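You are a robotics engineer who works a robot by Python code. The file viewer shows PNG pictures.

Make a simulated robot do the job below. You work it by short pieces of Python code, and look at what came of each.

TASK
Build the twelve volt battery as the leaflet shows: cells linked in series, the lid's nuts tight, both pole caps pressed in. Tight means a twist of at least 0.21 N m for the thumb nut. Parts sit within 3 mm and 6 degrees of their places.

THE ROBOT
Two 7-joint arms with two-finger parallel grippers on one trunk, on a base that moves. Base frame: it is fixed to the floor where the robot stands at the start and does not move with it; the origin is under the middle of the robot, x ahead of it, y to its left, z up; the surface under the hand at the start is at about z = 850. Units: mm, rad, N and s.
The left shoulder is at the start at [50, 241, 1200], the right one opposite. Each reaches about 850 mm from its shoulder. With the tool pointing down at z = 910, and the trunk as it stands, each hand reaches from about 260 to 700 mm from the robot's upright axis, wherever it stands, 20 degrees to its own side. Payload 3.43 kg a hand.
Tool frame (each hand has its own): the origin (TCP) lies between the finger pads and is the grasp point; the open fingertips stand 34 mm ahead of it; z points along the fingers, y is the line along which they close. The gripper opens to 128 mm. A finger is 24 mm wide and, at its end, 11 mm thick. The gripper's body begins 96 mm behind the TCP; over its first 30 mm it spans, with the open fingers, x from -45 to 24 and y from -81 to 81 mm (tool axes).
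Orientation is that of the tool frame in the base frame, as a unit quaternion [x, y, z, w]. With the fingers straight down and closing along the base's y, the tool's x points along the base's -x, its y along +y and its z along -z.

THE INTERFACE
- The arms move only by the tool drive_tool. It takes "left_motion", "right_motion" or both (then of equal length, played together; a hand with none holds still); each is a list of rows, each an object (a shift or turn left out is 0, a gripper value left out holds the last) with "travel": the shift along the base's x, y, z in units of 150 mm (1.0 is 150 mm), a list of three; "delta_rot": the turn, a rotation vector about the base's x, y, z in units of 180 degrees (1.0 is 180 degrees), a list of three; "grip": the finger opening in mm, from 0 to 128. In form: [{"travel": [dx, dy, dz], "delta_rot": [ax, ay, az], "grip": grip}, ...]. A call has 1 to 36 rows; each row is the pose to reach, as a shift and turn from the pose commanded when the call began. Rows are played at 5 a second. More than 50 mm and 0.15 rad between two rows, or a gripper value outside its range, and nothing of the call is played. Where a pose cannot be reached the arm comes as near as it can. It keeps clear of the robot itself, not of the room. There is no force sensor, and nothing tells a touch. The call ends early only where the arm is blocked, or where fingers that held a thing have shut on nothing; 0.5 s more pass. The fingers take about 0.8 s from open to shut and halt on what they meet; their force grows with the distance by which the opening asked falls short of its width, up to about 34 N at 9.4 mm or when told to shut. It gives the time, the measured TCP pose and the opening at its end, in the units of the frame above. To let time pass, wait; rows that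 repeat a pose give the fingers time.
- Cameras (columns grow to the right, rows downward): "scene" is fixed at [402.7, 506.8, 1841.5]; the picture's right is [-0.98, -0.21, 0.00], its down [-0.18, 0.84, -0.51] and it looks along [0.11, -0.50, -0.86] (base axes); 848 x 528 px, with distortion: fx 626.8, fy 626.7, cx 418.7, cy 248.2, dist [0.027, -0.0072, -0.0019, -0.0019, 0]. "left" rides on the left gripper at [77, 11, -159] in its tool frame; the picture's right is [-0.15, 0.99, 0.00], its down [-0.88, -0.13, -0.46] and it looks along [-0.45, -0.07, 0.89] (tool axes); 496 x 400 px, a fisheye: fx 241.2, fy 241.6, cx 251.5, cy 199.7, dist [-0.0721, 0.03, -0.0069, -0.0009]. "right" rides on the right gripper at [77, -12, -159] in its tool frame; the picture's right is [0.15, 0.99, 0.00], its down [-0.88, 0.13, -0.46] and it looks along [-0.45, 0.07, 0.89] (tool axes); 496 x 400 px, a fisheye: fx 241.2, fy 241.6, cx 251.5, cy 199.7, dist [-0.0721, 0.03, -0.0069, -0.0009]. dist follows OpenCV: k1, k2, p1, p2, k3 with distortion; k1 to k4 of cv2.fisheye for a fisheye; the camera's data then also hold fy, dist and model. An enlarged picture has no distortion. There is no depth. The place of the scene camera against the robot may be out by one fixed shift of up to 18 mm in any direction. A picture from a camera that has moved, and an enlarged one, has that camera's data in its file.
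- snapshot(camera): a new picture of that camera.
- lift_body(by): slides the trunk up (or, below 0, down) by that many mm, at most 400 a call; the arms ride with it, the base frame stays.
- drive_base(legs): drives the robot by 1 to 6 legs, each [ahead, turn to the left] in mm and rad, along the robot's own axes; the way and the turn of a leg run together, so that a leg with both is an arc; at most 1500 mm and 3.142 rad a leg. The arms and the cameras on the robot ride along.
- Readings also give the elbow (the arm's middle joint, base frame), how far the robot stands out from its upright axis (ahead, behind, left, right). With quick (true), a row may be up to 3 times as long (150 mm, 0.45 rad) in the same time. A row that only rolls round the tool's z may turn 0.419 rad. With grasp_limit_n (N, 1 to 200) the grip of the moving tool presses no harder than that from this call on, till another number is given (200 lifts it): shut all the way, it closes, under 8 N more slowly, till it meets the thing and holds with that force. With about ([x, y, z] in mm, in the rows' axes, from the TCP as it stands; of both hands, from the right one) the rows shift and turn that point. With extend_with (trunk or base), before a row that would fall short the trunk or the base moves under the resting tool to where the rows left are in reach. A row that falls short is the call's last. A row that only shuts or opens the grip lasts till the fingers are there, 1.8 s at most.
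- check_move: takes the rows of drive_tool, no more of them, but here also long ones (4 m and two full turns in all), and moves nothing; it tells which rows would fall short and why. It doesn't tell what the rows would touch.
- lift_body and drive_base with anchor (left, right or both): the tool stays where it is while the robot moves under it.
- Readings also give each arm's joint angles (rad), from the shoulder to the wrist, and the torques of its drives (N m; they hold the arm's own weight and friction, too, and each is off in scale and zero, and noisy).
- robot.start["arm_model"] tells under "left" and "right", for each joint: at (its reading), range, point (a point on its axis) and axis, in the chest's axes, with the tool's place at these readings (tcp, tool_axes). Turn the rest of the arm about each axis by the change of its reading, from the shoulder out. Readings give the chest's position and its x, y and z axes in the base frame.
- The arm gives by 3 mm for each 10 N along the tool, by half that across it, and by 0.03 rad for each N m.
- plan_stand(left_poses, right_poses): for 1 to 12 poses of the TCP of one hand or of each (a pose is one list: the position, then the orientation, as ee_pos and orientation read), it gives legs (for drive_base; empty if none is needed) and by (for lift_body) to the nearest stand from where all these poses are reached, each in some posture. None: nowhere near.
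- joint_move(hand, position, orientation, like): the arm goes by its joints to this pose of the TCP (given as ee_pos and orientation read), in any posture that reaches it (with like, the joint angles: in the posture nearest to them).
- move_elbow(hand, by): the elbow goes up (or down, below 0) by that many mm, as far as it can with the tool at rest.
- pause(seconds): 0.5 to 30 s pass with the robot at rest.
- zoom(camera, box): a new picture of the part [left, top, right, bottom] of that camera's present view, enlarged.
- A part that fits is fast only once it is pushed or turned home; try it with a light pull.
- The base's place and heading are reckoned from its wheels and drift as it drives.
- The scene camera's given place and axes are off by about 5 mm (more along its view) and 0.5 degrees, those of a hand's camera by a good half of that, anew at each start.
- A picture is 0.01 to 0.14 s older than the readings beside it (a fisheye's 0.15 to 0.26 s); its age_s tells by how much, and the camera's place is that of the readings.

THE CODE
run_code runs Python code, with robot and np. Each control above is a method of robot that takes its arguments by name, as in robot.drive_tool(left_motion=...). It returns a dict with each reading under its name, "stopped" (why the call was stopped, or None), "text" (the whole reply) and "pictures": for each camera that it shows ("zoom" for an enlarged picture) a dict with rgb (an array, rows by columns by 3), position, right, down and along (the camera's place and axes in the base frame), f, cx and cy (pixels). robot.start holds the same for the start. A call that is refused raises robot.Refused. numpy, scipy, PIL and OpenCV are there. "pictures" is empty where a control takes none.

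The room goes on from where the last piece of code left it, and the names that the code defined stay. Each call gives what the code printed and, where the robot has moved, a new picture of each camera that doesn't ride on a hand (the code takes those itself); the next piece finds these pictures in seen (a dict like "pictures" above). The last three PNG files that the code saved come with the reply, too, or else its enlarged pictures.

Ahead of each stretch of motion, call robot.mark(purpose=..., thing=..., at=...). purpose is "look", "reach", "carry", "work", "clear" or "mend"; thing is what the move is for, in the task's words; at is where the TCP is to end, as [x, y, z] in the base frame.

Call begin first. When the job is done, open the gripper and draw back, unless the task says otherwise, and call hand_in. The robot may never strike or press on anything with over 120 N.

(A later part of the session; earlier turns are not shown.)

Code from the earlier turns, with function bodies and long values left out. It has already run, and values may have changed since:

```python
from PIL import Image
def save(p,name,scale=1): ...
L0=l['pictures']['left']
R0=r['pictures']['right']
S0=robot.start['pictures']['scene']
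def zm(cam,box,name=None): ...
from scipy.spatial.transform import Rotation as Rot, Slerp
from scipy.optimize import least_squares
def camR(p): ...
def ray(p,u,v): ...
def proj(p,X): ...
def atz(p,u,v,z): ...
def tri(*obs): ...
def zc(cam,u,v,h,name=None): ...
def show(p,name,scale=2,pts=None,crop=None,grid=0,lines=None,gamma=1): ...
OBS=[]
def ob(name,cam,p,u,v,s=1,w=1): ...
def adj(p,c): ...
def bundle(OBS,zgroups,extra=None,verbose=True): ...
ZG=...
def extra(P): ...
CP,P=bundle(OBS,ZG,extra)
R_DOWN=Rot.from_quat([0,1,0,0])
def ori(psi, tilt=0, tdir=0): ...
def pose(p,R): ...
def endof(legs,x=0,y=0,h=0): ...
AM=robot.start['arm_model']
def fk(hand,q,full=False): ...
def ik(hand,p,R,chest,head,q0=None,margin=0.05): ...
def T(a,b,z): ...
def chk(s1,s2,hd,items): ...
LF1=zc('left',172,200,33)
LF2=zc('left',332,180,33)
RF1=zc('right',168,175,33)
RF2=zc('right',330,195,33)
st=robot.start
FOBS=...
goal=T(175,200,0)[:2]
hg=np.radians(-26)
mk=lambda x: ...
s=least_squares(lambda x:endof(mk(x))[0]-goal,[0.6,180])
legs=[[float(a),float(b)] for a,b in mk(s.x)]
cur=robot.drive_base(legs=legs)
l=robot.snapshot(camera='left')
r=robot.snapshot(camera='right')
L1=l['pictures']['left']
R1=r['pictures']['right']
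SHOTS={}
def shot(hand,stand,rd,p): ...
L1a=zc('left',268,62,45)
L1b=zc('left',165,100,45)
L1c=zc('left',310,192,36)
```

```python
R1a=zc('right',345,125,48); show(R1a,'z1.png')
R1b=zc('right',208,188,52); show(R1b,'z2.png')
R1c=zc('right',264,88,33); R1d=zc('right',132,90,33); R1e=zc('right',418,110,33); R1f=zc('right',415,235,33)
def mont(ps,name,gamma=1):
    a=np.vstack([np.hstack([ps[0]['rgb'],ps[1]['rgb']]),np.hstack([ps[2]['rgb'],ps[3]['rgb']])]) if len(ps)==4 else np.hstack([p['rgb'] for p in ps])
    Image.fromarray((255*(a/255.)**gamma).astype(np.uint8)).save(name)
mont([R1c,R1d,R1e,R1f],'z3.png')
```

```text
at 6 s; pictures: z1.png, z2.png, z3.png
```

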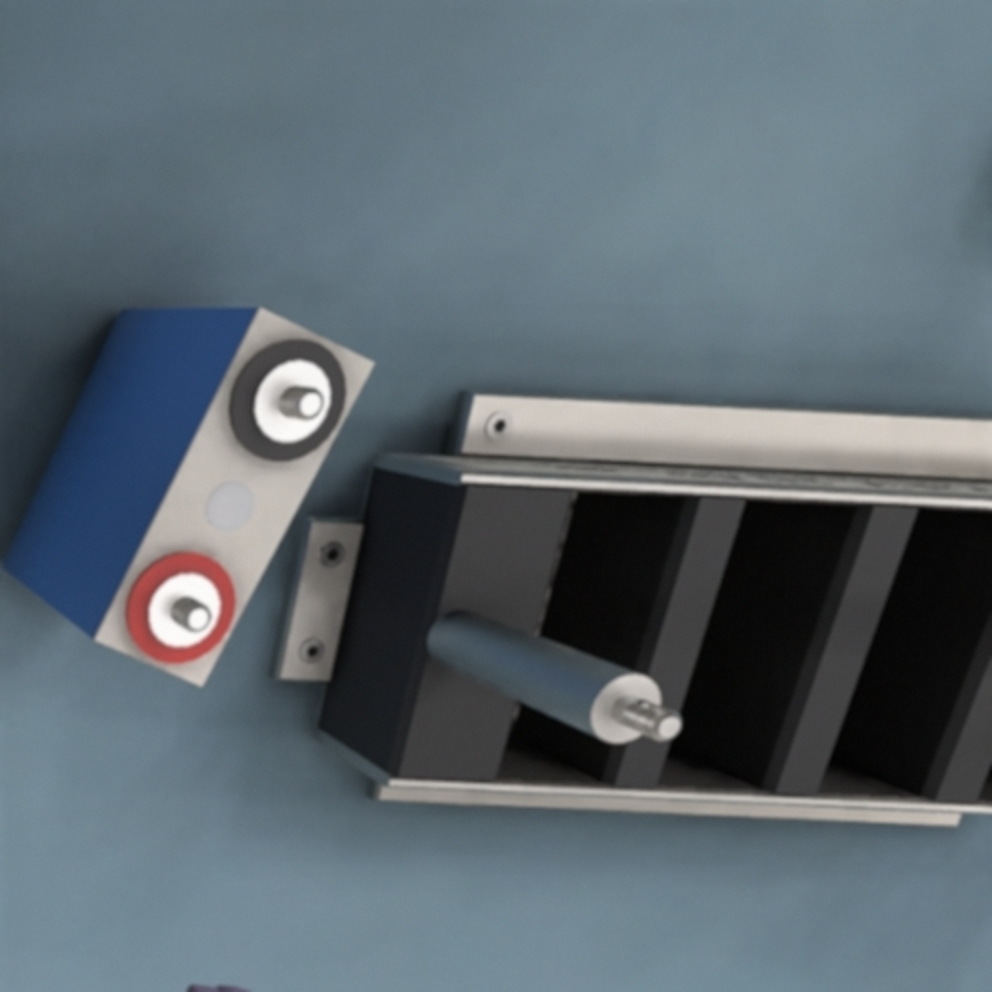

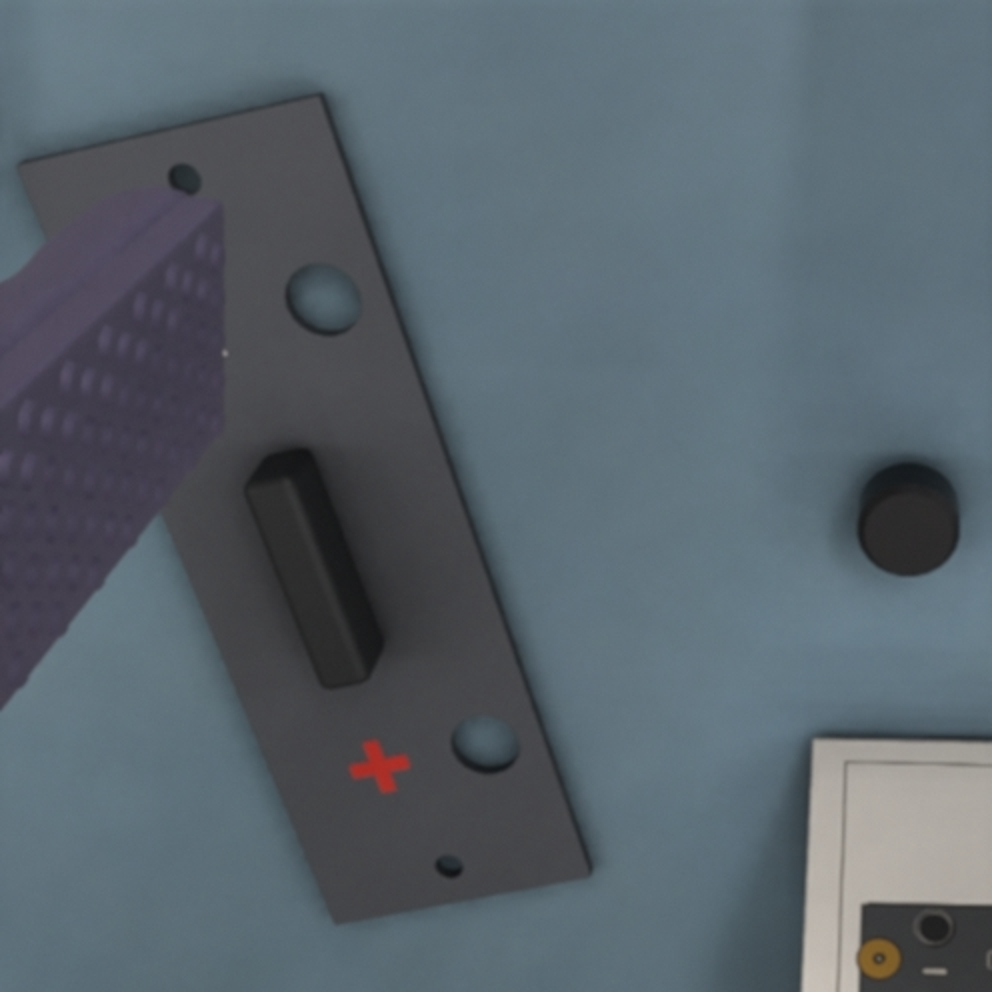

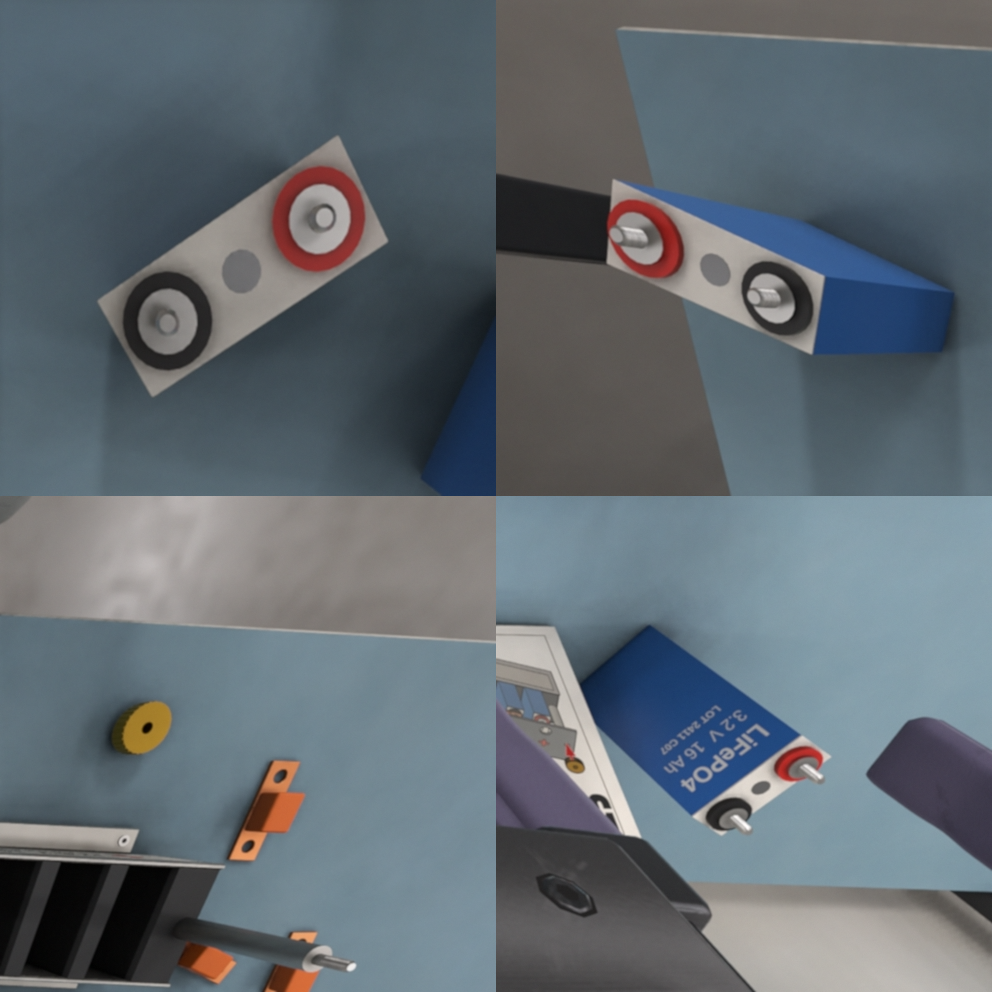

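```python
for n,u,v in [('nutA',119.5,229),('l1a',596,216),('l1b',628,434),('l2a',600,767),('l2b',757.5,784),('l3a',941.5,642),('l3b',963,820),('s3',269,539),('s1',466.5,764),('s4',360,940),('postLtip',419,677),('postLsh',414,684),('FLtop',398,514),('BLtop',468,880)]: ob(n,'left',L1a,u,v,2)
for n,u,v in [('s5',584,411),('s6',732,799),('postRtip',279,683),('postRsh',325,675),('FRtop',402,481),('BRtop',547,820),('A2b',286,438),('A3b',331,731),('A3',50,789)]: ob(n,'left',L1b,u,v,2)
for n,u,v in [('leafL',135,272),('D2b',515,160),('D3b',360,517),('D3',513,867),('D4',687,911),('Dv',701.5,687),('Dblk',666,870)]: ob(n,'left',L1c,u,v,2)
for n,u,v in [('A1',260,306),('A2',376,362),('A3',202,688),('A4',94,639),('A1b',125,310),('Av',230,505),('Ablk',310,404),('Ared',198,618),('s5',499,425),('postRtip',669,726),('postRsh',626,708),('FRtop',462,475),('BRtop',388,785),('FRbot',378,454)]: ob(n,'right',R1a,u,v,2)
for n,u,v in [('lid_hm',184,179),('lid_Hm',323.5,299),('lid_Hp',486,744.5),('lid_hp',449,866),('lid_plus',380,767),('lid_c1',336,925),('lid_c2',17,164),('lid_c3',319,96),('lid_c4',588,876),('blackcap',909,529),('leafR',813,739)]: ob(n,'right',R1b,u,v,2)
for n,u,v in [('B1',338,135),('B2',389,240),('B3',153,397),('B4',97,301),('Bv',241.5,271),('Bred',324.5,217),('Bblk',167.5,323)]: ob(n,'right',R1c,u,v)
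for n,u,v in [('C1',613,179),('C2',606,262),('C3',813,354),('C4',826,277),('C4b',953,291),('Cv',715.5,270),('Cred',616,235),('Cblk',755,298),('tab_near',617,30)]: ob(n,'right',R1d,u-496,v)
for n,u,v in [('nutA',147.5,727),('l1a',281,775.5),('l1b',248,846),('s3',124,841),('postLtip',351,966),('FLtop',224,866)]: ob(n,'right',R1e,u,v-496)
for n,u,v in [('D2b',650,625),('D2',802,736),('D1',830,757),('D3',692,816),('D4',720,835),('Dv',761,788)]: ob(n,'right',R1f,u-496,v-496)
ZG[0]+=['A3b','D3b']; ZG[6]+=['s4','s5','s6']
def nominal():
    N={}
    for h,y in (('left',11.4),('right',-11.7)):
        ss=[s for s in SHOTS.values() if s['hand']==h]
        N[h]=(np.array([77.2,y,-159.]),Rot.concatenate([s['tR'].inv()*s['cR'] for s in ss]).mean())
    return N
def fuse(s):
    n=NOM[s['hand']]; R2=s['cR']*n[1].inv(); R=Rot.concatenate([R2,s['tR']]).mean()
    return (s['tp']+s['cp']-R.apply(n[0]))/2,R
SOL={}
def bundle2(stand,verbose=True):
    global NOM,HE,P,SP,SCN,FG,DR
    NOM=nominal()
    names=sorted({o[0] for o in OBS}); idx={n:i for i,n in enumerate(names)}
    keys=list(SHOTS); ns=len(keys); nst=stand+1
    F=[fuse(SHOTS[k]) for k in keys]; Fp=np.array([f[0] for f in F]); FR=Rot.concatenate([f[1] for f in F])
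    Hn=np.array([0 if SHOTS[k]['hand']=='left' else 1 for k in keys]); St=np.array([SHOTS[k]['stand'] for k in keys]+[0])
    I=[];K=[];D=[];W=[]
    for n,c,p,u,v,w in OBS:
        o,d=ray(p,u,v); I.append(idx[n]); D.append(camR(p).T@d)
        K.append(ns if c=='scene' else keys.index((c,)+tuple(np.round(p['position'],1)))); W.append(w/(0.0003 if c=='scene' else 0.0007))
    I,K,D,W=map(np.array,(I,K,D,W))
    FH=np.array([0 if f[0]=='left' else 1 for f in FOBS]); FS=np.array([f[2] for f in FOBS],float); FD=np.array([camR(f[1]).T@ray(f[1],f[3],f[4])[1] for f in FOBS])
    Np=np.array([NOM[h][0] for h in ('left','right')]); NR=Rot.concatenate([NOM[h][1] for h in ('left','right')])
    SR=Rot.from_matrix(camR(S0)); C0=np.array([300.,100,0])
    x0=np.r_[SOL.get('c',np.zeros(21)),np.zeros(3*nst),np.zeros(6*ns),np.ravel([P[n] if n in P else atz(*[o for o in OBS if o[0]==n][0][2:5],880) for n in names])]
    def unpack(x):
        sc=x[:6]; he=x[6:18].reshape(2,6); fg=x[18:21]; dr=x[21:21+3*nst].reshape(-1,3); sp=x[21+3*nst:21+3*nst+6*ns].reshape(-1,6); X=x[21+3*nst+6*ns:].reshape(-1,3)
        hp=Np+he[:,:3]; hR=NR*Rot.from_rotvec(he[:,3:])
        tp=Fp+sp[:,:3]; tR=Rot.from_rotvec(sp[:,3:])*FR
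        cp=np.vstack([tp+tR.apply(hp[Hn]),S0['position']+sc[:3]]); cR=Rot.concatenate([tR*hR[Hn],SR*Rot.from_rotvec(sc[3:])])
        dR=Rot.from_rotvec(np.outer(dr[St,2],[0,0,1])); cp=dR.apply(cp-C0)+C0+np.c_[dr[St,:2],np.zeros(len(St))]; cR=dR*cR
        return sc,he,fg,dr,sp,X,hp,hR,tp,tR,cp,cR
    def res(x,ret=False):
        sc,he,fg,dr,sp,X,hp,hR,tp,tR,cp,cR=unpack(x)
        Xc=np.einsum('nji,nj->ni',cR.as_matrix()[K],X[I]-cp[K])
        e=(Xc/np.linalg.norm(Xc,axis=1)[:,None]-D)*W[:,None]
        Xf=np.c_[FS*[11.5+fg[0],64+fg[1]],np.full(len(FS),34+fg[2])]
        Xf=np.einsum('nji,nj->ni',hR.as_matrix()[FH],Xf-hp[FH]); ef=(Xf/np.linalg.norm(Xf,axis=1)[:,None]-FD)/0.0015
        if ret: return e,ef
        sd=np.tile([20,20,0.04],(nst,1)); sd[stand]=[1e-2,1e-2,1e-5]
        r=[e.ravel(),ef.ravel(),sc/([12]*3+[0.007]*3),(he/([2.5]*3+[0.005]*3)).ravel(),fg/[1,1,0.7],(dr/sd).ravel(),(sp/([0.5]*3+[0.0012]*3)).ravel(),(X[:,2]-880)/1000]
        for g in ZG:
            zz=X[[idx[n] for n in g if n in idx],2]; r.append((zz-zz.mean())/0.15)
        r.append(np.array(extra({n:X[idx[n]] for n in names})))
        return np.concatenate(r)
    s=least_squares(res,x0,x_scale='jac',max_nfev=15)
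    sc,he,fg,dr,sp,X,hp,hR,tp,tR,cp,cR=unpack(s.x); SOL['c']=s.x[:21]
    HE={'left':(hp[0],hR[0]),'right':(hp[1],hR[1])}; P={n:X[idx[n]] for n in names}; SP={k:(cp[i],cR[i],tp[i],tR[i]) for i,k in enumerate(keys)}; SCN=(cp[-1],cR[-1]); DR=dr
    e,ef=res(s.x,True); e=np.linalg.norm(e,axis=1)
    if verbose:
        sd=np.sqrt(np.diag(np.linalg.inv(s.jac.T@s.jac)))
        print('cost',round(s.cost,1),[(OBS[i][0],OBS[i][1],int(K[i]),round(float(e[i]),1)) for i in np.argsort(-e)[:6]],np.linalg.norm(ef,axis=1).round(1))
        print('he',he*[1,1,1,57.3,57.3,57.3],'\nsd',sd[6:18].reshape(2,6)*[1,1,1,57.3,57.3,57.3],'\nscene',sc*[1,1,1,57.3,57.3,57.3],'fg',fg,'dr',dr.ravel()); print((sp*[1,1,1,57.3,57.3,57.3])[-4:])
import time; t=time.time(); bundle2(1); print(time.time()-t)
for n in P: print(n,P[n].round(1))
```

```text
cost 85.6 [('blackcap', 'left', 0, 4.9), ('blackcap', 'scene', 4, 3.8), ('FLbot', 'left', 0, 1.8), ('FRbot', 'right', 1, 1.7), ('lid_c4', 'scene', 4, 1.7), ('blackcap', 'right', 3, 1.6)] [0.2 0.7 0.3 0.4 0.7 0.4 0.4 1.2]
he [[ 1.588  1.092 -3.514 -0.081 -0.007 -0.07 ]
 [-2.495  3.425  2.112  0.298 -0.065 -0.046]] 
sd [[0.675 0.367 1.473 0.073 0.079 0.072]
 [0.651 0.328 1.46  0.07  0.072 0.072]] 
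scene [  2.249   3.68  -20.237   0.193   0.448  -0.071] fg [-0.037  0.068  0.042] dr [-3.207  5.265 -0.029  0.    -0.     0.   ]
[[-0.26   0.054 -0.13  -0.051 -0.026  0.031]
 [ 0.254 -0.057  0.925 -0.018 -0.023 -0.059]
 [-0.116  0.077  0.046  0.057  0.001 -0.036]
 [ 0.118 -0.08  -0.806  0.031  0.027  0.021]]
0.43585896492004395
A1 [491.3 -63.5 966.2]
A1b [491.6 -63.4 848.4]
A2 [509.3 -43.5 966.2]
A2b [509.5 -43.7 848.4]
A3 [561.8 -90.2 966.2]
A3b [561.8 -90.6 848.4]
A4 [ 543.5 -110.4  966.2]
A4b [ 543.7 -110.3  848.4]
Ablk [510.  -62.4 982.1]
Ared [542.8 -91.6 982.1]
Av [526.3 -77.1 966.3]
B1 [ 437.7 -123.8  966.2]
B1b [ 437.7 -123.9  848.4]
B2 [ 463.9 -118.3  966.2]
B2b [ 463.9 -118.4  848.4]
B3 [ 478.  -187.   966.3]
B4 [ 451.6 -192.5  966.2]
B4b [ 451.6 -192.4  848.4]
BLtop [703.5 163.9 906.4]
BRtop [620.9 -35.8 906.4]
Bblk [ 462.2 -177.1  982.1]
Bred [ 453.4 -134.   982.1]
Bv [ 457.7 -155.5  966.2]
C1 [ 319.8 -394.8  966.2]
C1b [ 319.7 -394.9  848.4]
C2 [ 339.1 -413.7  966.3]
C3 [ 387.9 -362.8  966.2]
C4 [ 368.4 -344.2  966.2]
C4b [ 368.2 -344.5  848.4]
Cblk [ 369.2 -363.4  982.1]
Cred [ 338.6 -395.2  982.1]
Cv [ 353.8 -379.3  966.2]
D1 [911.  172.  966.2]
D1b [911.  172.1 848.4]
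D2 [889.8 155.8 966.3]
D2b [889.8 155.9 848.4]
D3 [931.9  99.9 966.2]
D3b [931.9 100.  848.4]
D4 [953.6 116.2 966.2]
Dblk [934.4 118.6 982.1]
Dred [907.6 153.9 982.1]
Dv [921.8 135.9 966.3]
FLbot [632.2 193.2 848.3]
FLtop [633.  193.1 906.4]
FRbot [550.1  -6.2 848.4]
FRtop [550.4  -6.7 906.4]
blackcap [ 657.9 -250.9  865. ]
l1a [608.3 271.1 849.7]
l1b [648.4 255.  849.7]
l2a [705.8 210.3 849.7]
l2b [734.4 242.4 849.7]
l3a [734.8 297.4 849.7]
l3b [775.5 283.1 849.7]
leafL [866.9  93.5 851.8]
leafR [ 714.1 -298.6  851.8]
lid_Hm [ 557.3 -366.4  851.2]
lid_Hp [ 685.5 -383.   851.2]
lid_c1 [ 725.1 -448.5  851.2]
lid_c2 [ 502.5 -419.6  851.2]
lid_c3 [ 512.2 -344.4  851.2]
lid_c4 [ 734.4 -373.6  851.2]
lid_hm [ 519.3 -383.7  851.2]
lid_hp [ 717.9 -409.6  851.2]
lid_minus [ 553.7 -396.6  851.2]
lid_plus [ 682.  -413.3  851.3]
nutA [546.4 178.3 861.6]
nutB [ 477.7 -466.9  861.6]
plus [615.4 154.2 882.2]
postLsh [665.1 171.1 992. ]
postLtip [ 665.1  171.1 1008.7]
postRsh [588.5 -13.9 991.9]
postRtip [ 588.6  -13.9 1008.7]
redcap [ 788.7 -570.2  865. ]
s1 [683.6 181.6 855.8]
s2 [659.6 191.5 855.8]
s3 [613.2 169.8 855.8]
s4 [701.1 133.5 855.8]
s5 [552.6  23.6 855.8]
s6 [640.7 -12.6 855.8]
tab_far [ 804.1 -661.7  848.4]
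tab_near [ 236.5 -426.5  848.4]
at 6 s; pictures: none, as the robot has not moved
```

```python
OBS=[o for o in OBS if not (o[0]=='blackcap' and o[1]=='left')]
bundle2(1)
def withpose(p,cp,cR):
    q=dict(p); q['position']=np.array(cp); q['right'],q['down'],q['along']=cR.as_matrix().T; return q
def cal(p,cam):
    if cam=='scene': return withpose(p,*SCN)
    k=(cam,)+tuple(np.round(p['position'],1))
    if k in SP: return withpose(p,*SP[k][:2])
    tp,tR=fuse(SHOTS[k]); return withpose(p,tp+tR.apply(HE[cam][0]),tR*HE[cam][1])
def caseframe():
    global CC,CA,CR
    CC=np.mean([P[k] for k in ('postLsh','postRsh','postLtip','postRtip')],0); CC[2]=0
    d=P['postLtip']-P['postRtip']+P['FLtop']-P['FRtop']+P['BLtop']-P['BRtop']; CA=np.degrees(np.arctan2(d[1],d[0]))-90
    CR=Rot.from_euler('z',CA,degrees=True)
caseframe(); print(CC,CA)
toC=lambda X:CR.inv().apply(np.array(X)-CC)
frC=lambda *X:CR.apply(np.array(X if len(X)==3 else X[0],float))+CC
for k in ('FLtop','FRtop','BLtop','BRtop','postLsh','postLtip','A1','A1b','Ared'): print(k,toC(P[k]))
a=cal(L1a,'left'); b=cal(L1b,'left'); zt=P['FLtop'][2]
for u,v in [(275,568),(348,903),(283,566),(356,901),(97,620),(186,950),(105,617),(148,603),(158,600),(238,935),(398,524),(466,872)]: print((u,v),toC(atz(a,u/2-.25,v/2-.25,zt-1)).round(1))
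for u,v in [(648,418),(697,404),(832,363),(878,349),(520,458),(767,749),(812,737),(932,704),(645,783)]: print((u,v),toC(atz(b,u/2-.25,v/2-.25,zt-1)).round(1))
# motion helpers
CMD={}
for h in ('left','right'):
    k=[k for k in SHOTS if k[0]==h][-1]; CMD[h]=[SP[k][2].copy(),SP[k][3],128.]
    print(h,CMD[h][0],(CMD[h][1]*R_DOWN.inv()).as_rotvec(degrees=True))
def cellpose(c):
    ctr=np.mean([P[c+k] for k in '1234'],0); d=P[c+'1']+P[c+'2']-P[c+'3']-P[c+'4']
    if d@(P[c+'red']-P[c+'blk'])<0: d=-d
    return ctr,np.degrees(np.arctan2(d[1],d[0]))
for c in 'ABCD': print(c,cellpose(c))
```

```text
cost 64.4 [('FLbot', 'left', 0, 1.8), ('FRbot', 'right', 1, 1.7), ('A1b', 'right', 3, 1.6), ('FLtop', 'left', 2, 1.5), ('lid_c4', 'scene', 4, 1.5), ('B1', 'left', 0, 1.5)] [0.2 0.7 0.3 0.4 0.7 0.4 0.4 1.1]
he [[ 1.458  0.973 -3.523 -0.044  0.017 -0.069]
 [-2.5    3.449  2.11   0.302 -0.069 -0.063]] 
sd [[0.674 0.367 1.473 0.073 0.079 0.072]
 [0.651 0.328 1.46  0.07  0.072 0.072]] 
scene [  1.722   3.883 -20.036   0.193   0.427  -0.091] fg [-0.039  0.061  0.043] dr [-3.144  5.242 -0.029  0.    -0.     0.   ]
[[-0.194  0.041 -0.094 -0.041 -0.003  0.032]
 [ 0.189 -0.045  0.929 -0.017 -0.017 -0.053]
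 [-0.13   0.091  0.004  0.04  -0.015 -0.037]
 [ 0.132 -0.095 -0.805  0.027  0.024  0.019]]
[626.796  78.63    0.   ] -22.4511489549226
FLtop [-38.065 108.202 906.18 ]
FRtop [ -37.984 -108.031  906.172]
BLtop [ 38.251 108.191 906.19 ]
BRtop [  38.243 -108.03   906.207]
postLsh [  0.035 100.085 991.769]
postLtip [   0.052  100.132 1008.56 ]
A1 [ -70.91  -183.11   965.915]
A1b [ -70.78  -182.887  848.047]
Ared [ -12.565 -189.426  981.784]
(275, 568) [-34.9  79.2 905.2]
(348, 903) [ 36.1  78.5 905.2]
(283, 566) [-34.8  81.1 905.2]
(356, 901) [ 36.1  80.5 905.2]
(97, 620) [-35.3  36.9 905.2]
(186, 950) [ 36.5  36.7 905.2]
(105, 617) [-35.4  38.9 905.2]
(148, 603) [-35.6  49.3 905.2]
(158, 600) [-35.6  51.7 905.2]
(238, 935) [ 36.4  50.2 905.2]
(398, 524) [-36.1 108.2 905.2]
(466, 872) [ 36.4 108.2 905.2]
(648, 418) [-35.8 -49.1 905.2]
(697, 404) [-35.6 -37.4 905.2]
(832, 363) [-35.6  -5.3 905.2]
(878, 349) [-35.6   5.5 905.2]
(520, 458) [-35.6 -80.4 905.2]
(767, 749) [ 36.1 -49.7 905.2]
(812, 737) [ 36.2 -38.  905.2]
(932, 704) [ 36.3  -7.3 905.2]
(645, 783) [ 36.1 -81.7 905.2]
left [ 740.099   97.809 1173.857] [  0.      0.01  -28.267]
right [ 522.014 -202.226 1187.417] [  0.056  -0.007 -28.23 ]
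A (array([526.481, -76.898, 965.959]), np.float64(-41.80111536131861))
B (array([ 457.791, -155.438,  965.96 ]), np.float64(101.59555383769116))
C (array([ 353.762, -379.141,  965.952]), np.float64(-133.8325422574201))
D (array([921.737, 136.071, 965.972]), np.float64(127.15364166089525))
at 6 s; pictures: none, as the robot has not moved
```

```python
def dense(hand,wps,blend=40):
    p0,R0_,g0=CMD[hand]
    pts=[(np.array(p0,float),R0_,g0)]
    for w in wps:
        p,R,g=(list(w)+[None,None])[:3]
        pts.append((pts[-1][0] if p is None else np.array(p,float),pts[-1][1] if R is None else R,pts[-1][2] if g is None else g))
    n=len(pts)-1; sl=Slerp(np.arange(n+1),Rot.concatenate([q[1] for q in pts]))
    V=np.array([np.r_[q[0],i,q[2]] for i,q in enumerate(pts)])
    out=[V[0]]
    def lin(a,b): return list(a+(b-a)*np.linspace(0,1,41)[1:,None])
    for i in range(1,n):
        la=np.linalg.norm(V[i,:3]-V[i-1,:3]); lb=np.linalg.norm(V[i+1,:3]-V[i,:3]); bl=blend[i-1] if np.ndim(blend) else blend
        a=V[i]+(V[i-1]-V[i])*min(0.5,bl/max(la,1e-6)); b=V[i]+(V[i+1]-V[i])*min(0.5,bl/max(lb,1e-6))
        out+=lin(out[-1],a)
        out+=[(1-t)**2*a+2*t*(1-t)*V[i]+t*t*b for t in np.linspace(0,1,21)[1:]]
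    out+=lin(out[-1],V[-1]); out=np.array(out); out[:,3]=np.clip(out[:,3],0,n)
    return out,sl,pts[-1]
def plan(moves,v=42,w=0.135,blend=40,nmin=1,ease=True):
    D={}; need=0
    for h,wps in moves.items():
        out,sl,last=dense(h,wps,blend[h] if isinstance(blend,dict) else blend); R=sl(out[:,3])
        ds=np.maximum(np.linalg.norm(np.diff(out[:,:3],axis=0),axis=1)/v,(R[1:]*R[:-1].inv()).magnitude()/w)+1e-9
        s=np.r_[0,np.cumsum(ds)]; D[h]=(out,sl,last,s); need=max(need,s[-1])
    N=max(nmin,1)
    while True:
        k=np.arange(N); sp=np.minimum(1,np.minimum((k+1)/2.2,(N-k)/3.0)) if ease else np.ones(N)
        if sp.sum()>=need: break
        N+=1
    fr=np.cumsum(sp)/sp.sum(); rows={}; poses={}
    for h,(out,sl,last,s) in D.items():
        p0,R0_,g0=CMD[h]; rr=[]; pp=[]
        for f in fr:
            x=np.array([np.interp(f*s[-1],s,out[:,j]) for j in range(5)]); R=sl(min(x[3],sl.times[-1]))
            row={'travel':((x[:3]-p0)/150).tolist(),'delta_rot':((R*R0_.inv()).as_rotvec()/np.pi).tolist()}
            if abs(x[4]-g0)>1e-6 or abs(last[2]-g0)>1e-6: row['grip']=float(np.clip(x[4],0,128))
            rr.append(row); pp.append([x[:3].copy(),R,float(x[4])])
        rows[h+'_motion']=rr; poses[h]=pp
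    return rows,poses
STAND=1
def rep(hs):
    for h in hs:
        R=Rot.from_quat(cur[h+'_orientation'])
        print(h,'pos',cur[h+'_ee_pos'],'err',(np.array(cur[h+'_ee_pos'])-CMD[h][0]).round(1),(R*CMD[h][1].inv()).as_rotvec(degrees=True).round(2),'grip',cur[h+'_gripper_width'],'\n  q',cur[h+'_joint angles'],'tq',cur[h+'_joint torques'],'elb',cur[h+'_elbow'])
    print('t',cur['clock'],'chest',cur['chest position'],'stopped',cur['stopped'])
def go(left=None,right=None,check=False,quiet=False,opts={},**kw):
    global cur
    moves={h:w for h,w in (('left',left),('right',right)) if w}
    rows,poses=plan(moves,**kw)
    if check:
        print(len(list(rows.values())[0]),'rows:',robot.check_move(**rows)['text']); return
    cur=robot.drive_tool(**rows,**opts)
    for h in moves: CMD[h]=poses[h][-1]
    if cur['stopped']: print(cur['text']); raise RuntimeError('stopped')
    if not quiet: rep(moves)
    for h in moves:
        if np.linalg.norm(np.array(cur[h+'_ee_pos'])-CMD[h][0])>15: print(cur['text']); raise RuntimeError('short')
def grip(h,g,**opts):
    global cur
    cur=robot.drive_tool(**{h+'_motion':[{'grip':float(g)}]},**opts); CMD[h][2]=float(g); rep([h])
def snap(h):
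    p=robot.snapshot(camera=h)['pictures'][h]; shot(h,STAND,cur,p); return p
def zat(h,X,half,p=None):
    if h=='scene': u,v=proj(cal(S0,'scene'),X)[0]
    else: u,v=proj(cal(p if p is not None else snap(h),h),X)[0]
    z=zc(h,u,v,half)
    if h!='scene': shot(h,STAND,cur,z)
    return z
cD,aD=cellpose('D'); cB,aB=cellpose('B')
mv=dict(left=[([cD[0]-25,cD[1]+5,1085],ori(aD-90-8),100),([cD[0],cD[1],1030],ori(aD-90),96)],right=[([cB[0],cB[1],1030],ori(aB-90),96)])
go(check=True,**mv)
```

```text
11 rows: every row is in reach
at 6 s; pictures: scene
```

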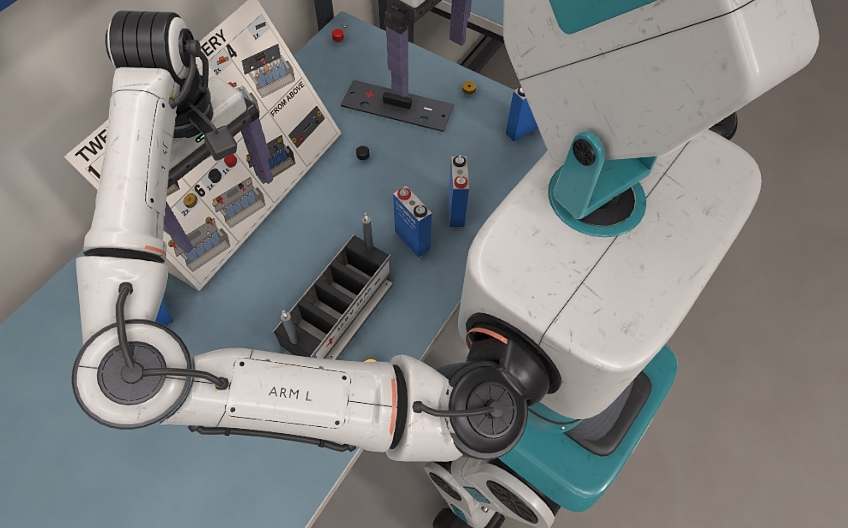

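```python
robot.mark(purpose='reach',thing='cells',at=[float(cD[0]),float(cD[1]),1030])
go(**mv)
L2=snap('left'); R2=snap('right')
L2a=zat('left',cD-[0,0,25],52,L2); R2a=zat('right',cB-[0,0,25],52,R2)
def pred(p,cam,names): return proj(cal(p,cam),[P[n] for n in names])
nD=['D1','D2','D3','D4','Dv','Dred','Dblk','D2b','D3b']; nB=['B1','B2','B3','B4','Bv','Bred','Bblk','B1b','B4b']
show(L2a,'z1.png',pts=pred(L2a,'left',nD)); show(R2a,'z2.png',pts=pred(R2a,'right',nB))
print(dict(zip(nD,(pred(L2a,'left',nD)*2+.5).round().tolist()))); print(dict(zip(nB,(pred(R2a,'right',nB)*2+.5).round().tolist())))
mont([L2,R2],'z3.png')
```

```text
left pos [921.9, 135.5, 1030.4] err [ 0.2 -0.6  0.4] [ 0.29  0.22 -0.07] grip 96.0 
  q [1.77, 0.602, -1.754, 0.911, -1.398, 1.62, -1.703] tq [15.44, -0.11, 4.92, -0.12, -0.06, -0.1, -0.06] elb [697.2, 335.2, 1249.3]
right pos [458.5, -154.7, 1029.9] err [ 0.7  0.7 -0.1] [-0.2  -0.25  0.11] grip 96.0 
  q [1.766, 0.757, -1.534, 2.224, -1.358, 1.621, -2.363] tq [9.79, -1.01, 5.05, -0.78, 0.25, 0.0, -0.02] elb [275.5, -393.5, 1247.6]
t 8.7 chest [233.2, 128.2, 1199.7] stopped None
{'D1': [816.0, 662.0], 'D2': [795.0, 434.0], 'D3': [164.0, 524.0], 'D4': [214.0, 748.0], 'Dv': [493.0, 597.0], 'Dred': [708.0, 611.0], 'Dblk': [294.0, 671.0], 'D2b': [700.0, 237.0], 'D3b': [265.0, 302.0]}
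{'B1': [837.0, 526.0], 'B2': [787.0, 755.0], 'B3': [167.0, 668.0], 'B4': [184.0, 429.0], 'Bv': [496.0, 597.0], 'Bred': [704.0, 678.0], 'Bblk': [279.0, 616.0], 'B1b': [741.0, 306.0], 'B4b': [297.0, 237.0]}
at 9 s; pictures: scene, z1.png, z2.png, z3.png
```

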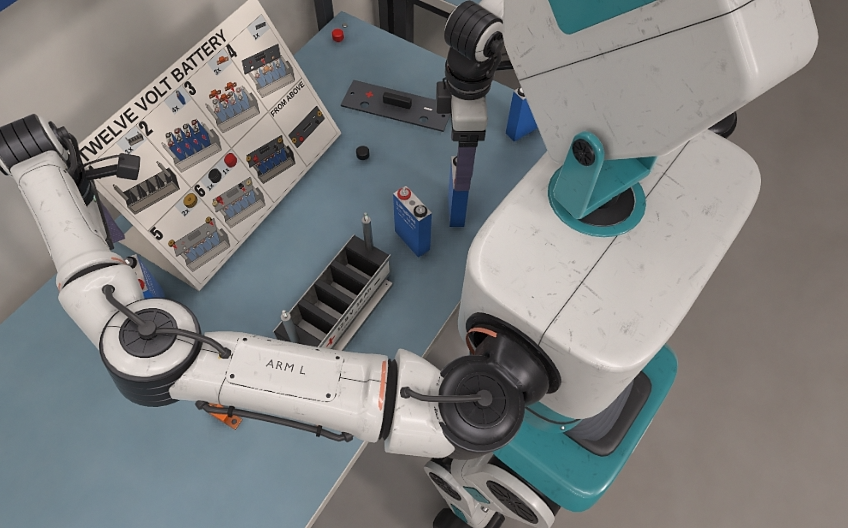

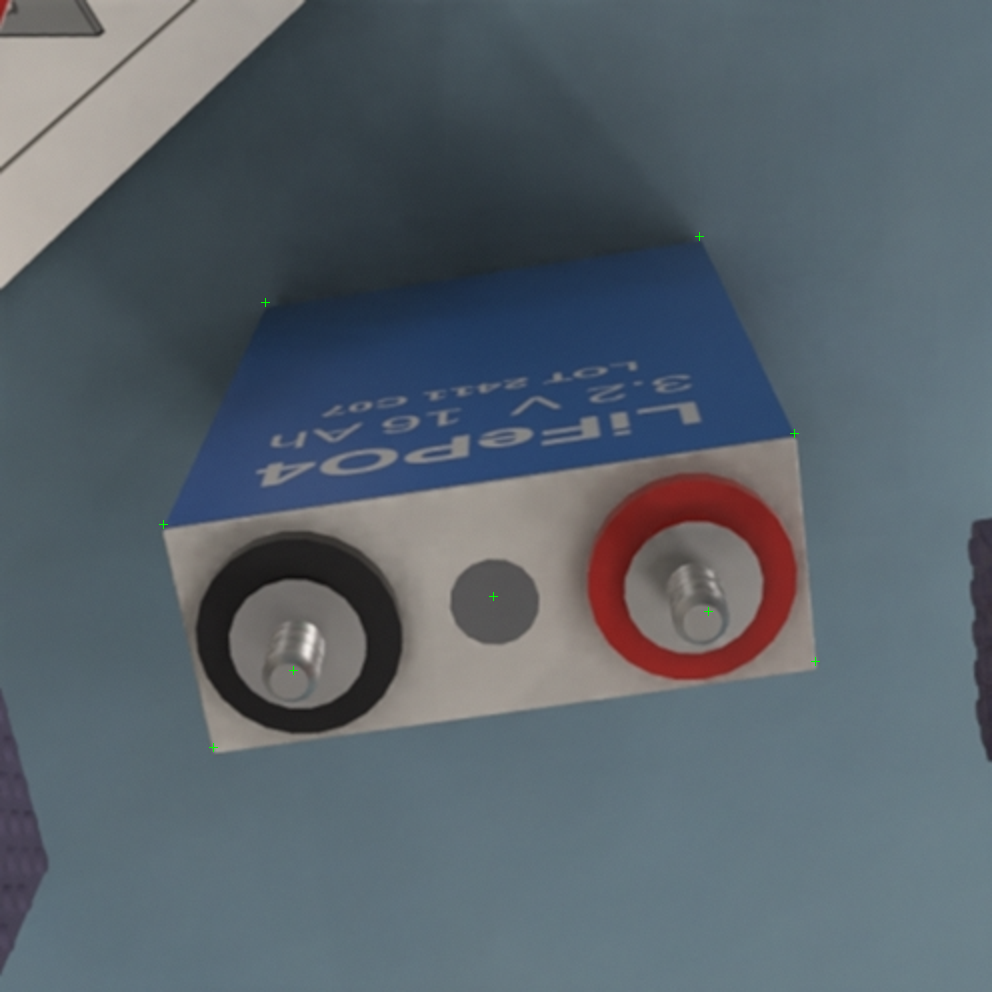

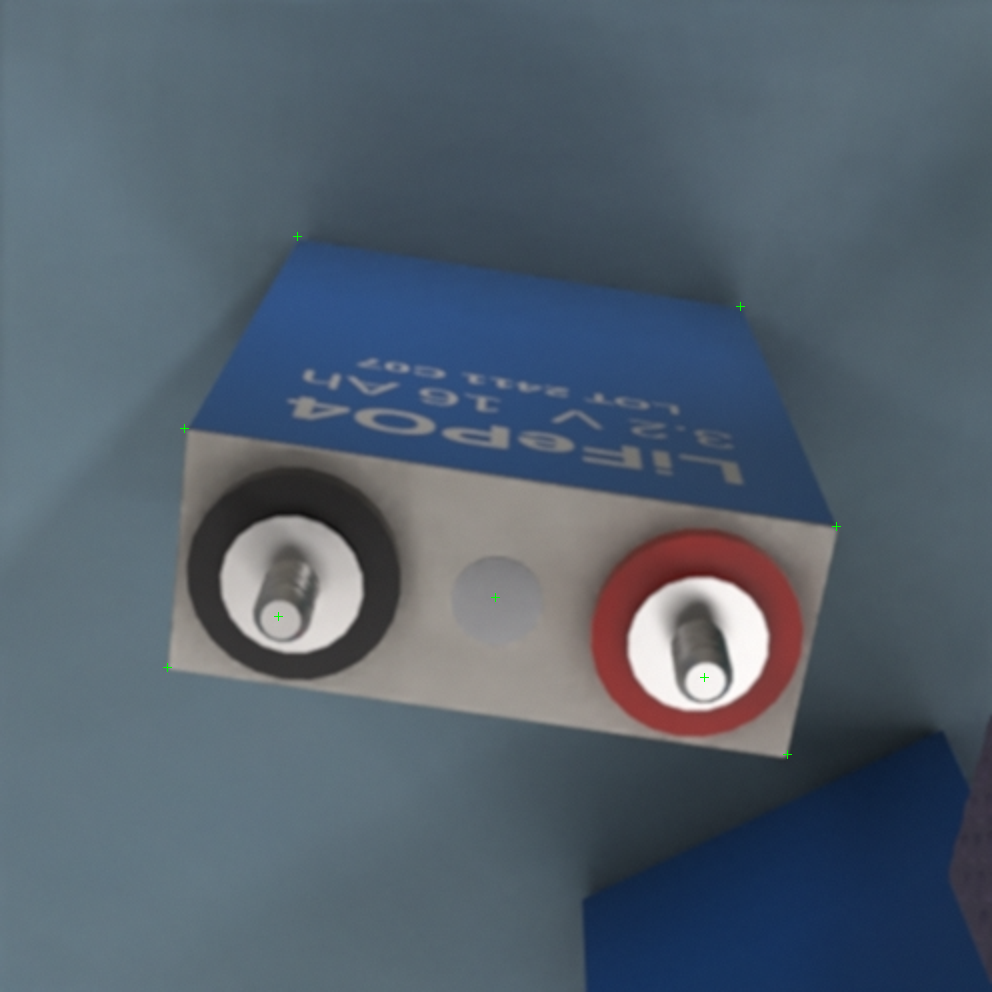

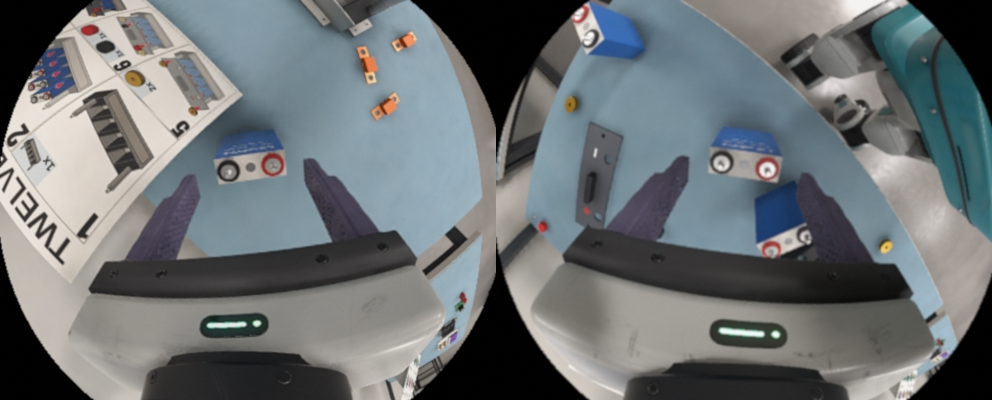

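```python
for n,u,v in [('D1',817,668),('D2',795,437),('D3',164,529),('D4',214,753),('Dv',495,601.5),('Dred',702,621),('Dblk',290,679),('D2b',700,242),('D3b',267,307)]: ob(n,'left',L2a,u,v,2)
for n,u,v in [('B1',837,528),('B2',787,758),('B3',168,669),('B4',186,430),('Bv',497,600),('Bred',705,681),('Bblk',279,619),('B1b',742,308),('B4b',299,239),('A1b',943,731),('A4b',583,900)]: ob(n,'right',R2a,u,v,2)
L2b=zat('left',(P['l2b']+P['l3a'])/2+[-20,0,0],40,L2); R2b=zat('right',P['redcap'],22,R2); R2c=zat('right',P['nutB'],28,R2); R2d=zat('right',P['nutA'],30,R2)
mont([L2b,R2b,R2c,R2d],'z1.png')
print(pred(L2b,'left',['l1a','l1b','l2a','l2b','l3a','l3b']),pred(R2b,'right',['redcap'])+[496,0],pred(R2c,'right',['nutB'])+[0,496],pred(R2d,'right',['nutA'])+496)
```

```text
[[379.214  44.575]
 [271.053 132.804]
 [ 97.992 217.18 ]
 [104.355 322.987]
 [184.49  385.643]
 [104.785 447.95 ]] [[791.968 228.257]] [[306.213 786.361]] [[702.895 721.349]]
at 9 s; pictures: z1.png
```

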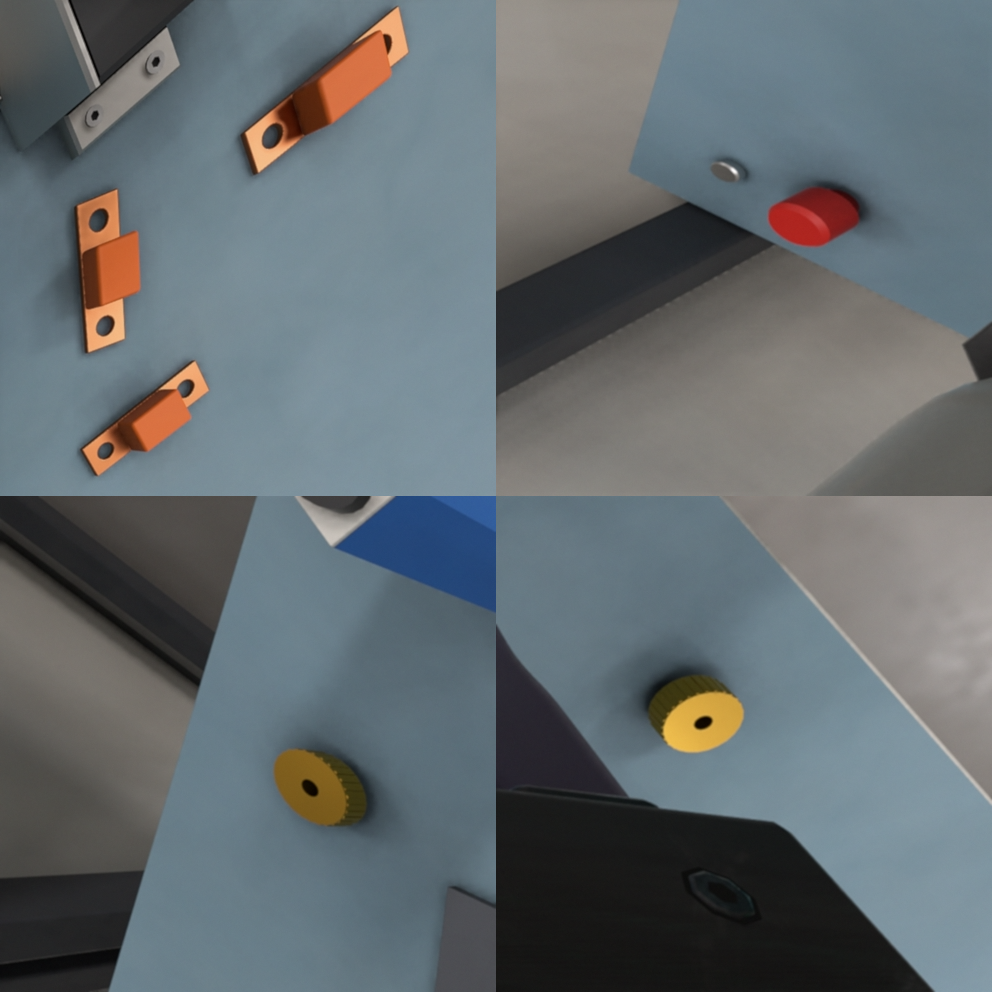

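```python
for n,u,v in [('l1b',272,135.5),('l2a',99,219.5),('l2b',105,325.5),('l3a',185.5,388),('l3b',105.5,450.5),('s1',95,115.5),('s2',156,61)]: ob(n,'left',L2b,u,v)
ob('redcap','right',R2b,797.5-496,224); ob('tab_far','right',R2b,629-496,171); ob('nutB','right',R2c,309.5,787.5-496); ob('nutA','right',R2d,703.5-496,722.5-496)
bundle2(1); caseframe(); print(CC,CA,P['redcap'],P['blackcap'],P['A1b'])
cD,aD=cellpose('D'); cB,aB=cellpose('B'); print(cD,aD,cB,aB)
robot.mark(purpose='reach',thing='cells',at=[float(cD[0]),float(cD[1]),957])
go(left=[([cD[0],cD[1],957],ori(aD-90),88)],right=[([cB[0],cB[1],957],ori(aB-90),88)],v=25)
L3=snap('left'); R3=snap('right')
L3a=zat('left',cD-[0,0,25],66,L3); R3a=zat('right',cB-[0,0,25],66,R3)
show(L3a,'z1.png',pts=pred(L3a,'left',nD)); show(R3a,'z2.png',pts=pred(R3a,'right',nB))
```

```text
cost 74.5 [('FLbot', 'left', 0, 1.8), ('B1', 'left', 0, 1.6), ('FRbot', 'right', 1, 1.6), ('A1b', 'right', 3, 1.6), ('lid_c4', 'scene', 6, 1.5), ('FLtop', 'left', 2, 1.5)] [0.4 0.7 0.2 0.6 0.7 0.2 0.5 0.9]
he [[ 1.505  1.192 -3.669 -0.005  0.042 -0.104]
 [-2.365  3.625  1.698  0.268 -0.127 -0.084]] 
sd [[0.501 0.329 1.144 0.061 0.067 0.06 ]
 [0.502 0.284 1.176 0.058 0.059 0.06 ]] 
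scene [  1.579   3.897 -19.368   0.181   0.423  -0.115] fg [-0.021  0.165  0.087] dr [-2.937  5.576 -0.029  0.    -0.     0.   ]
[[ 0.076  0.09   0.135  0.059 -0.041 -0.071]
 [ 0.323 -0.03  -0.868  0.073  0.025 -0.001]
 [-0.111 -0.116 -0.266 -0.05   0.     0.051]
 [-0.287  0.053  0.231 -0.061 -0.041  0.023]]
[626.95   78.823   0.   ] -22.46070770243253 [ 787.889 -567.789  866.916] [ 657.814 -250.402  866.958] [491.673 -63.266 848.04 ]
[921.935 136.219 966.058] 127.20981031823707 [ 457.833 -155.304  966.036] 101.56726421647345
left pos [923.7, 134.2, 956.2] err [ 1.8 -2.  -0.8] [ 0.22  0.07 -0.12] grip 89.0 
  q [1.646, 0.618, -1.768, 0.944, -1.433, 1.485, -1.689] tq [15.39, 0.03, 5.44, -0.26, -0.04, -0.07, -0.08] elb [702.5, 337.7, 1215.8]
right pos [457.9, -154.4, 958.6] err [0.1 0.9 1.6] [-0.35  0.08  0.02] grip 88.7 
  q [1.628, 0.757, -1.66, 2.25, -1.571, 1.51, -2.347] tq [9.62, 0.19, 4.9, 0.75, 0.1, -0.1, -0.03] elb [282.4, -392.6, 1214.0]
t 10.1 chest [233.3, 129.0, 1199.8] stopped None
at 10 s; pictures: scene, z1.png, z2.png
```

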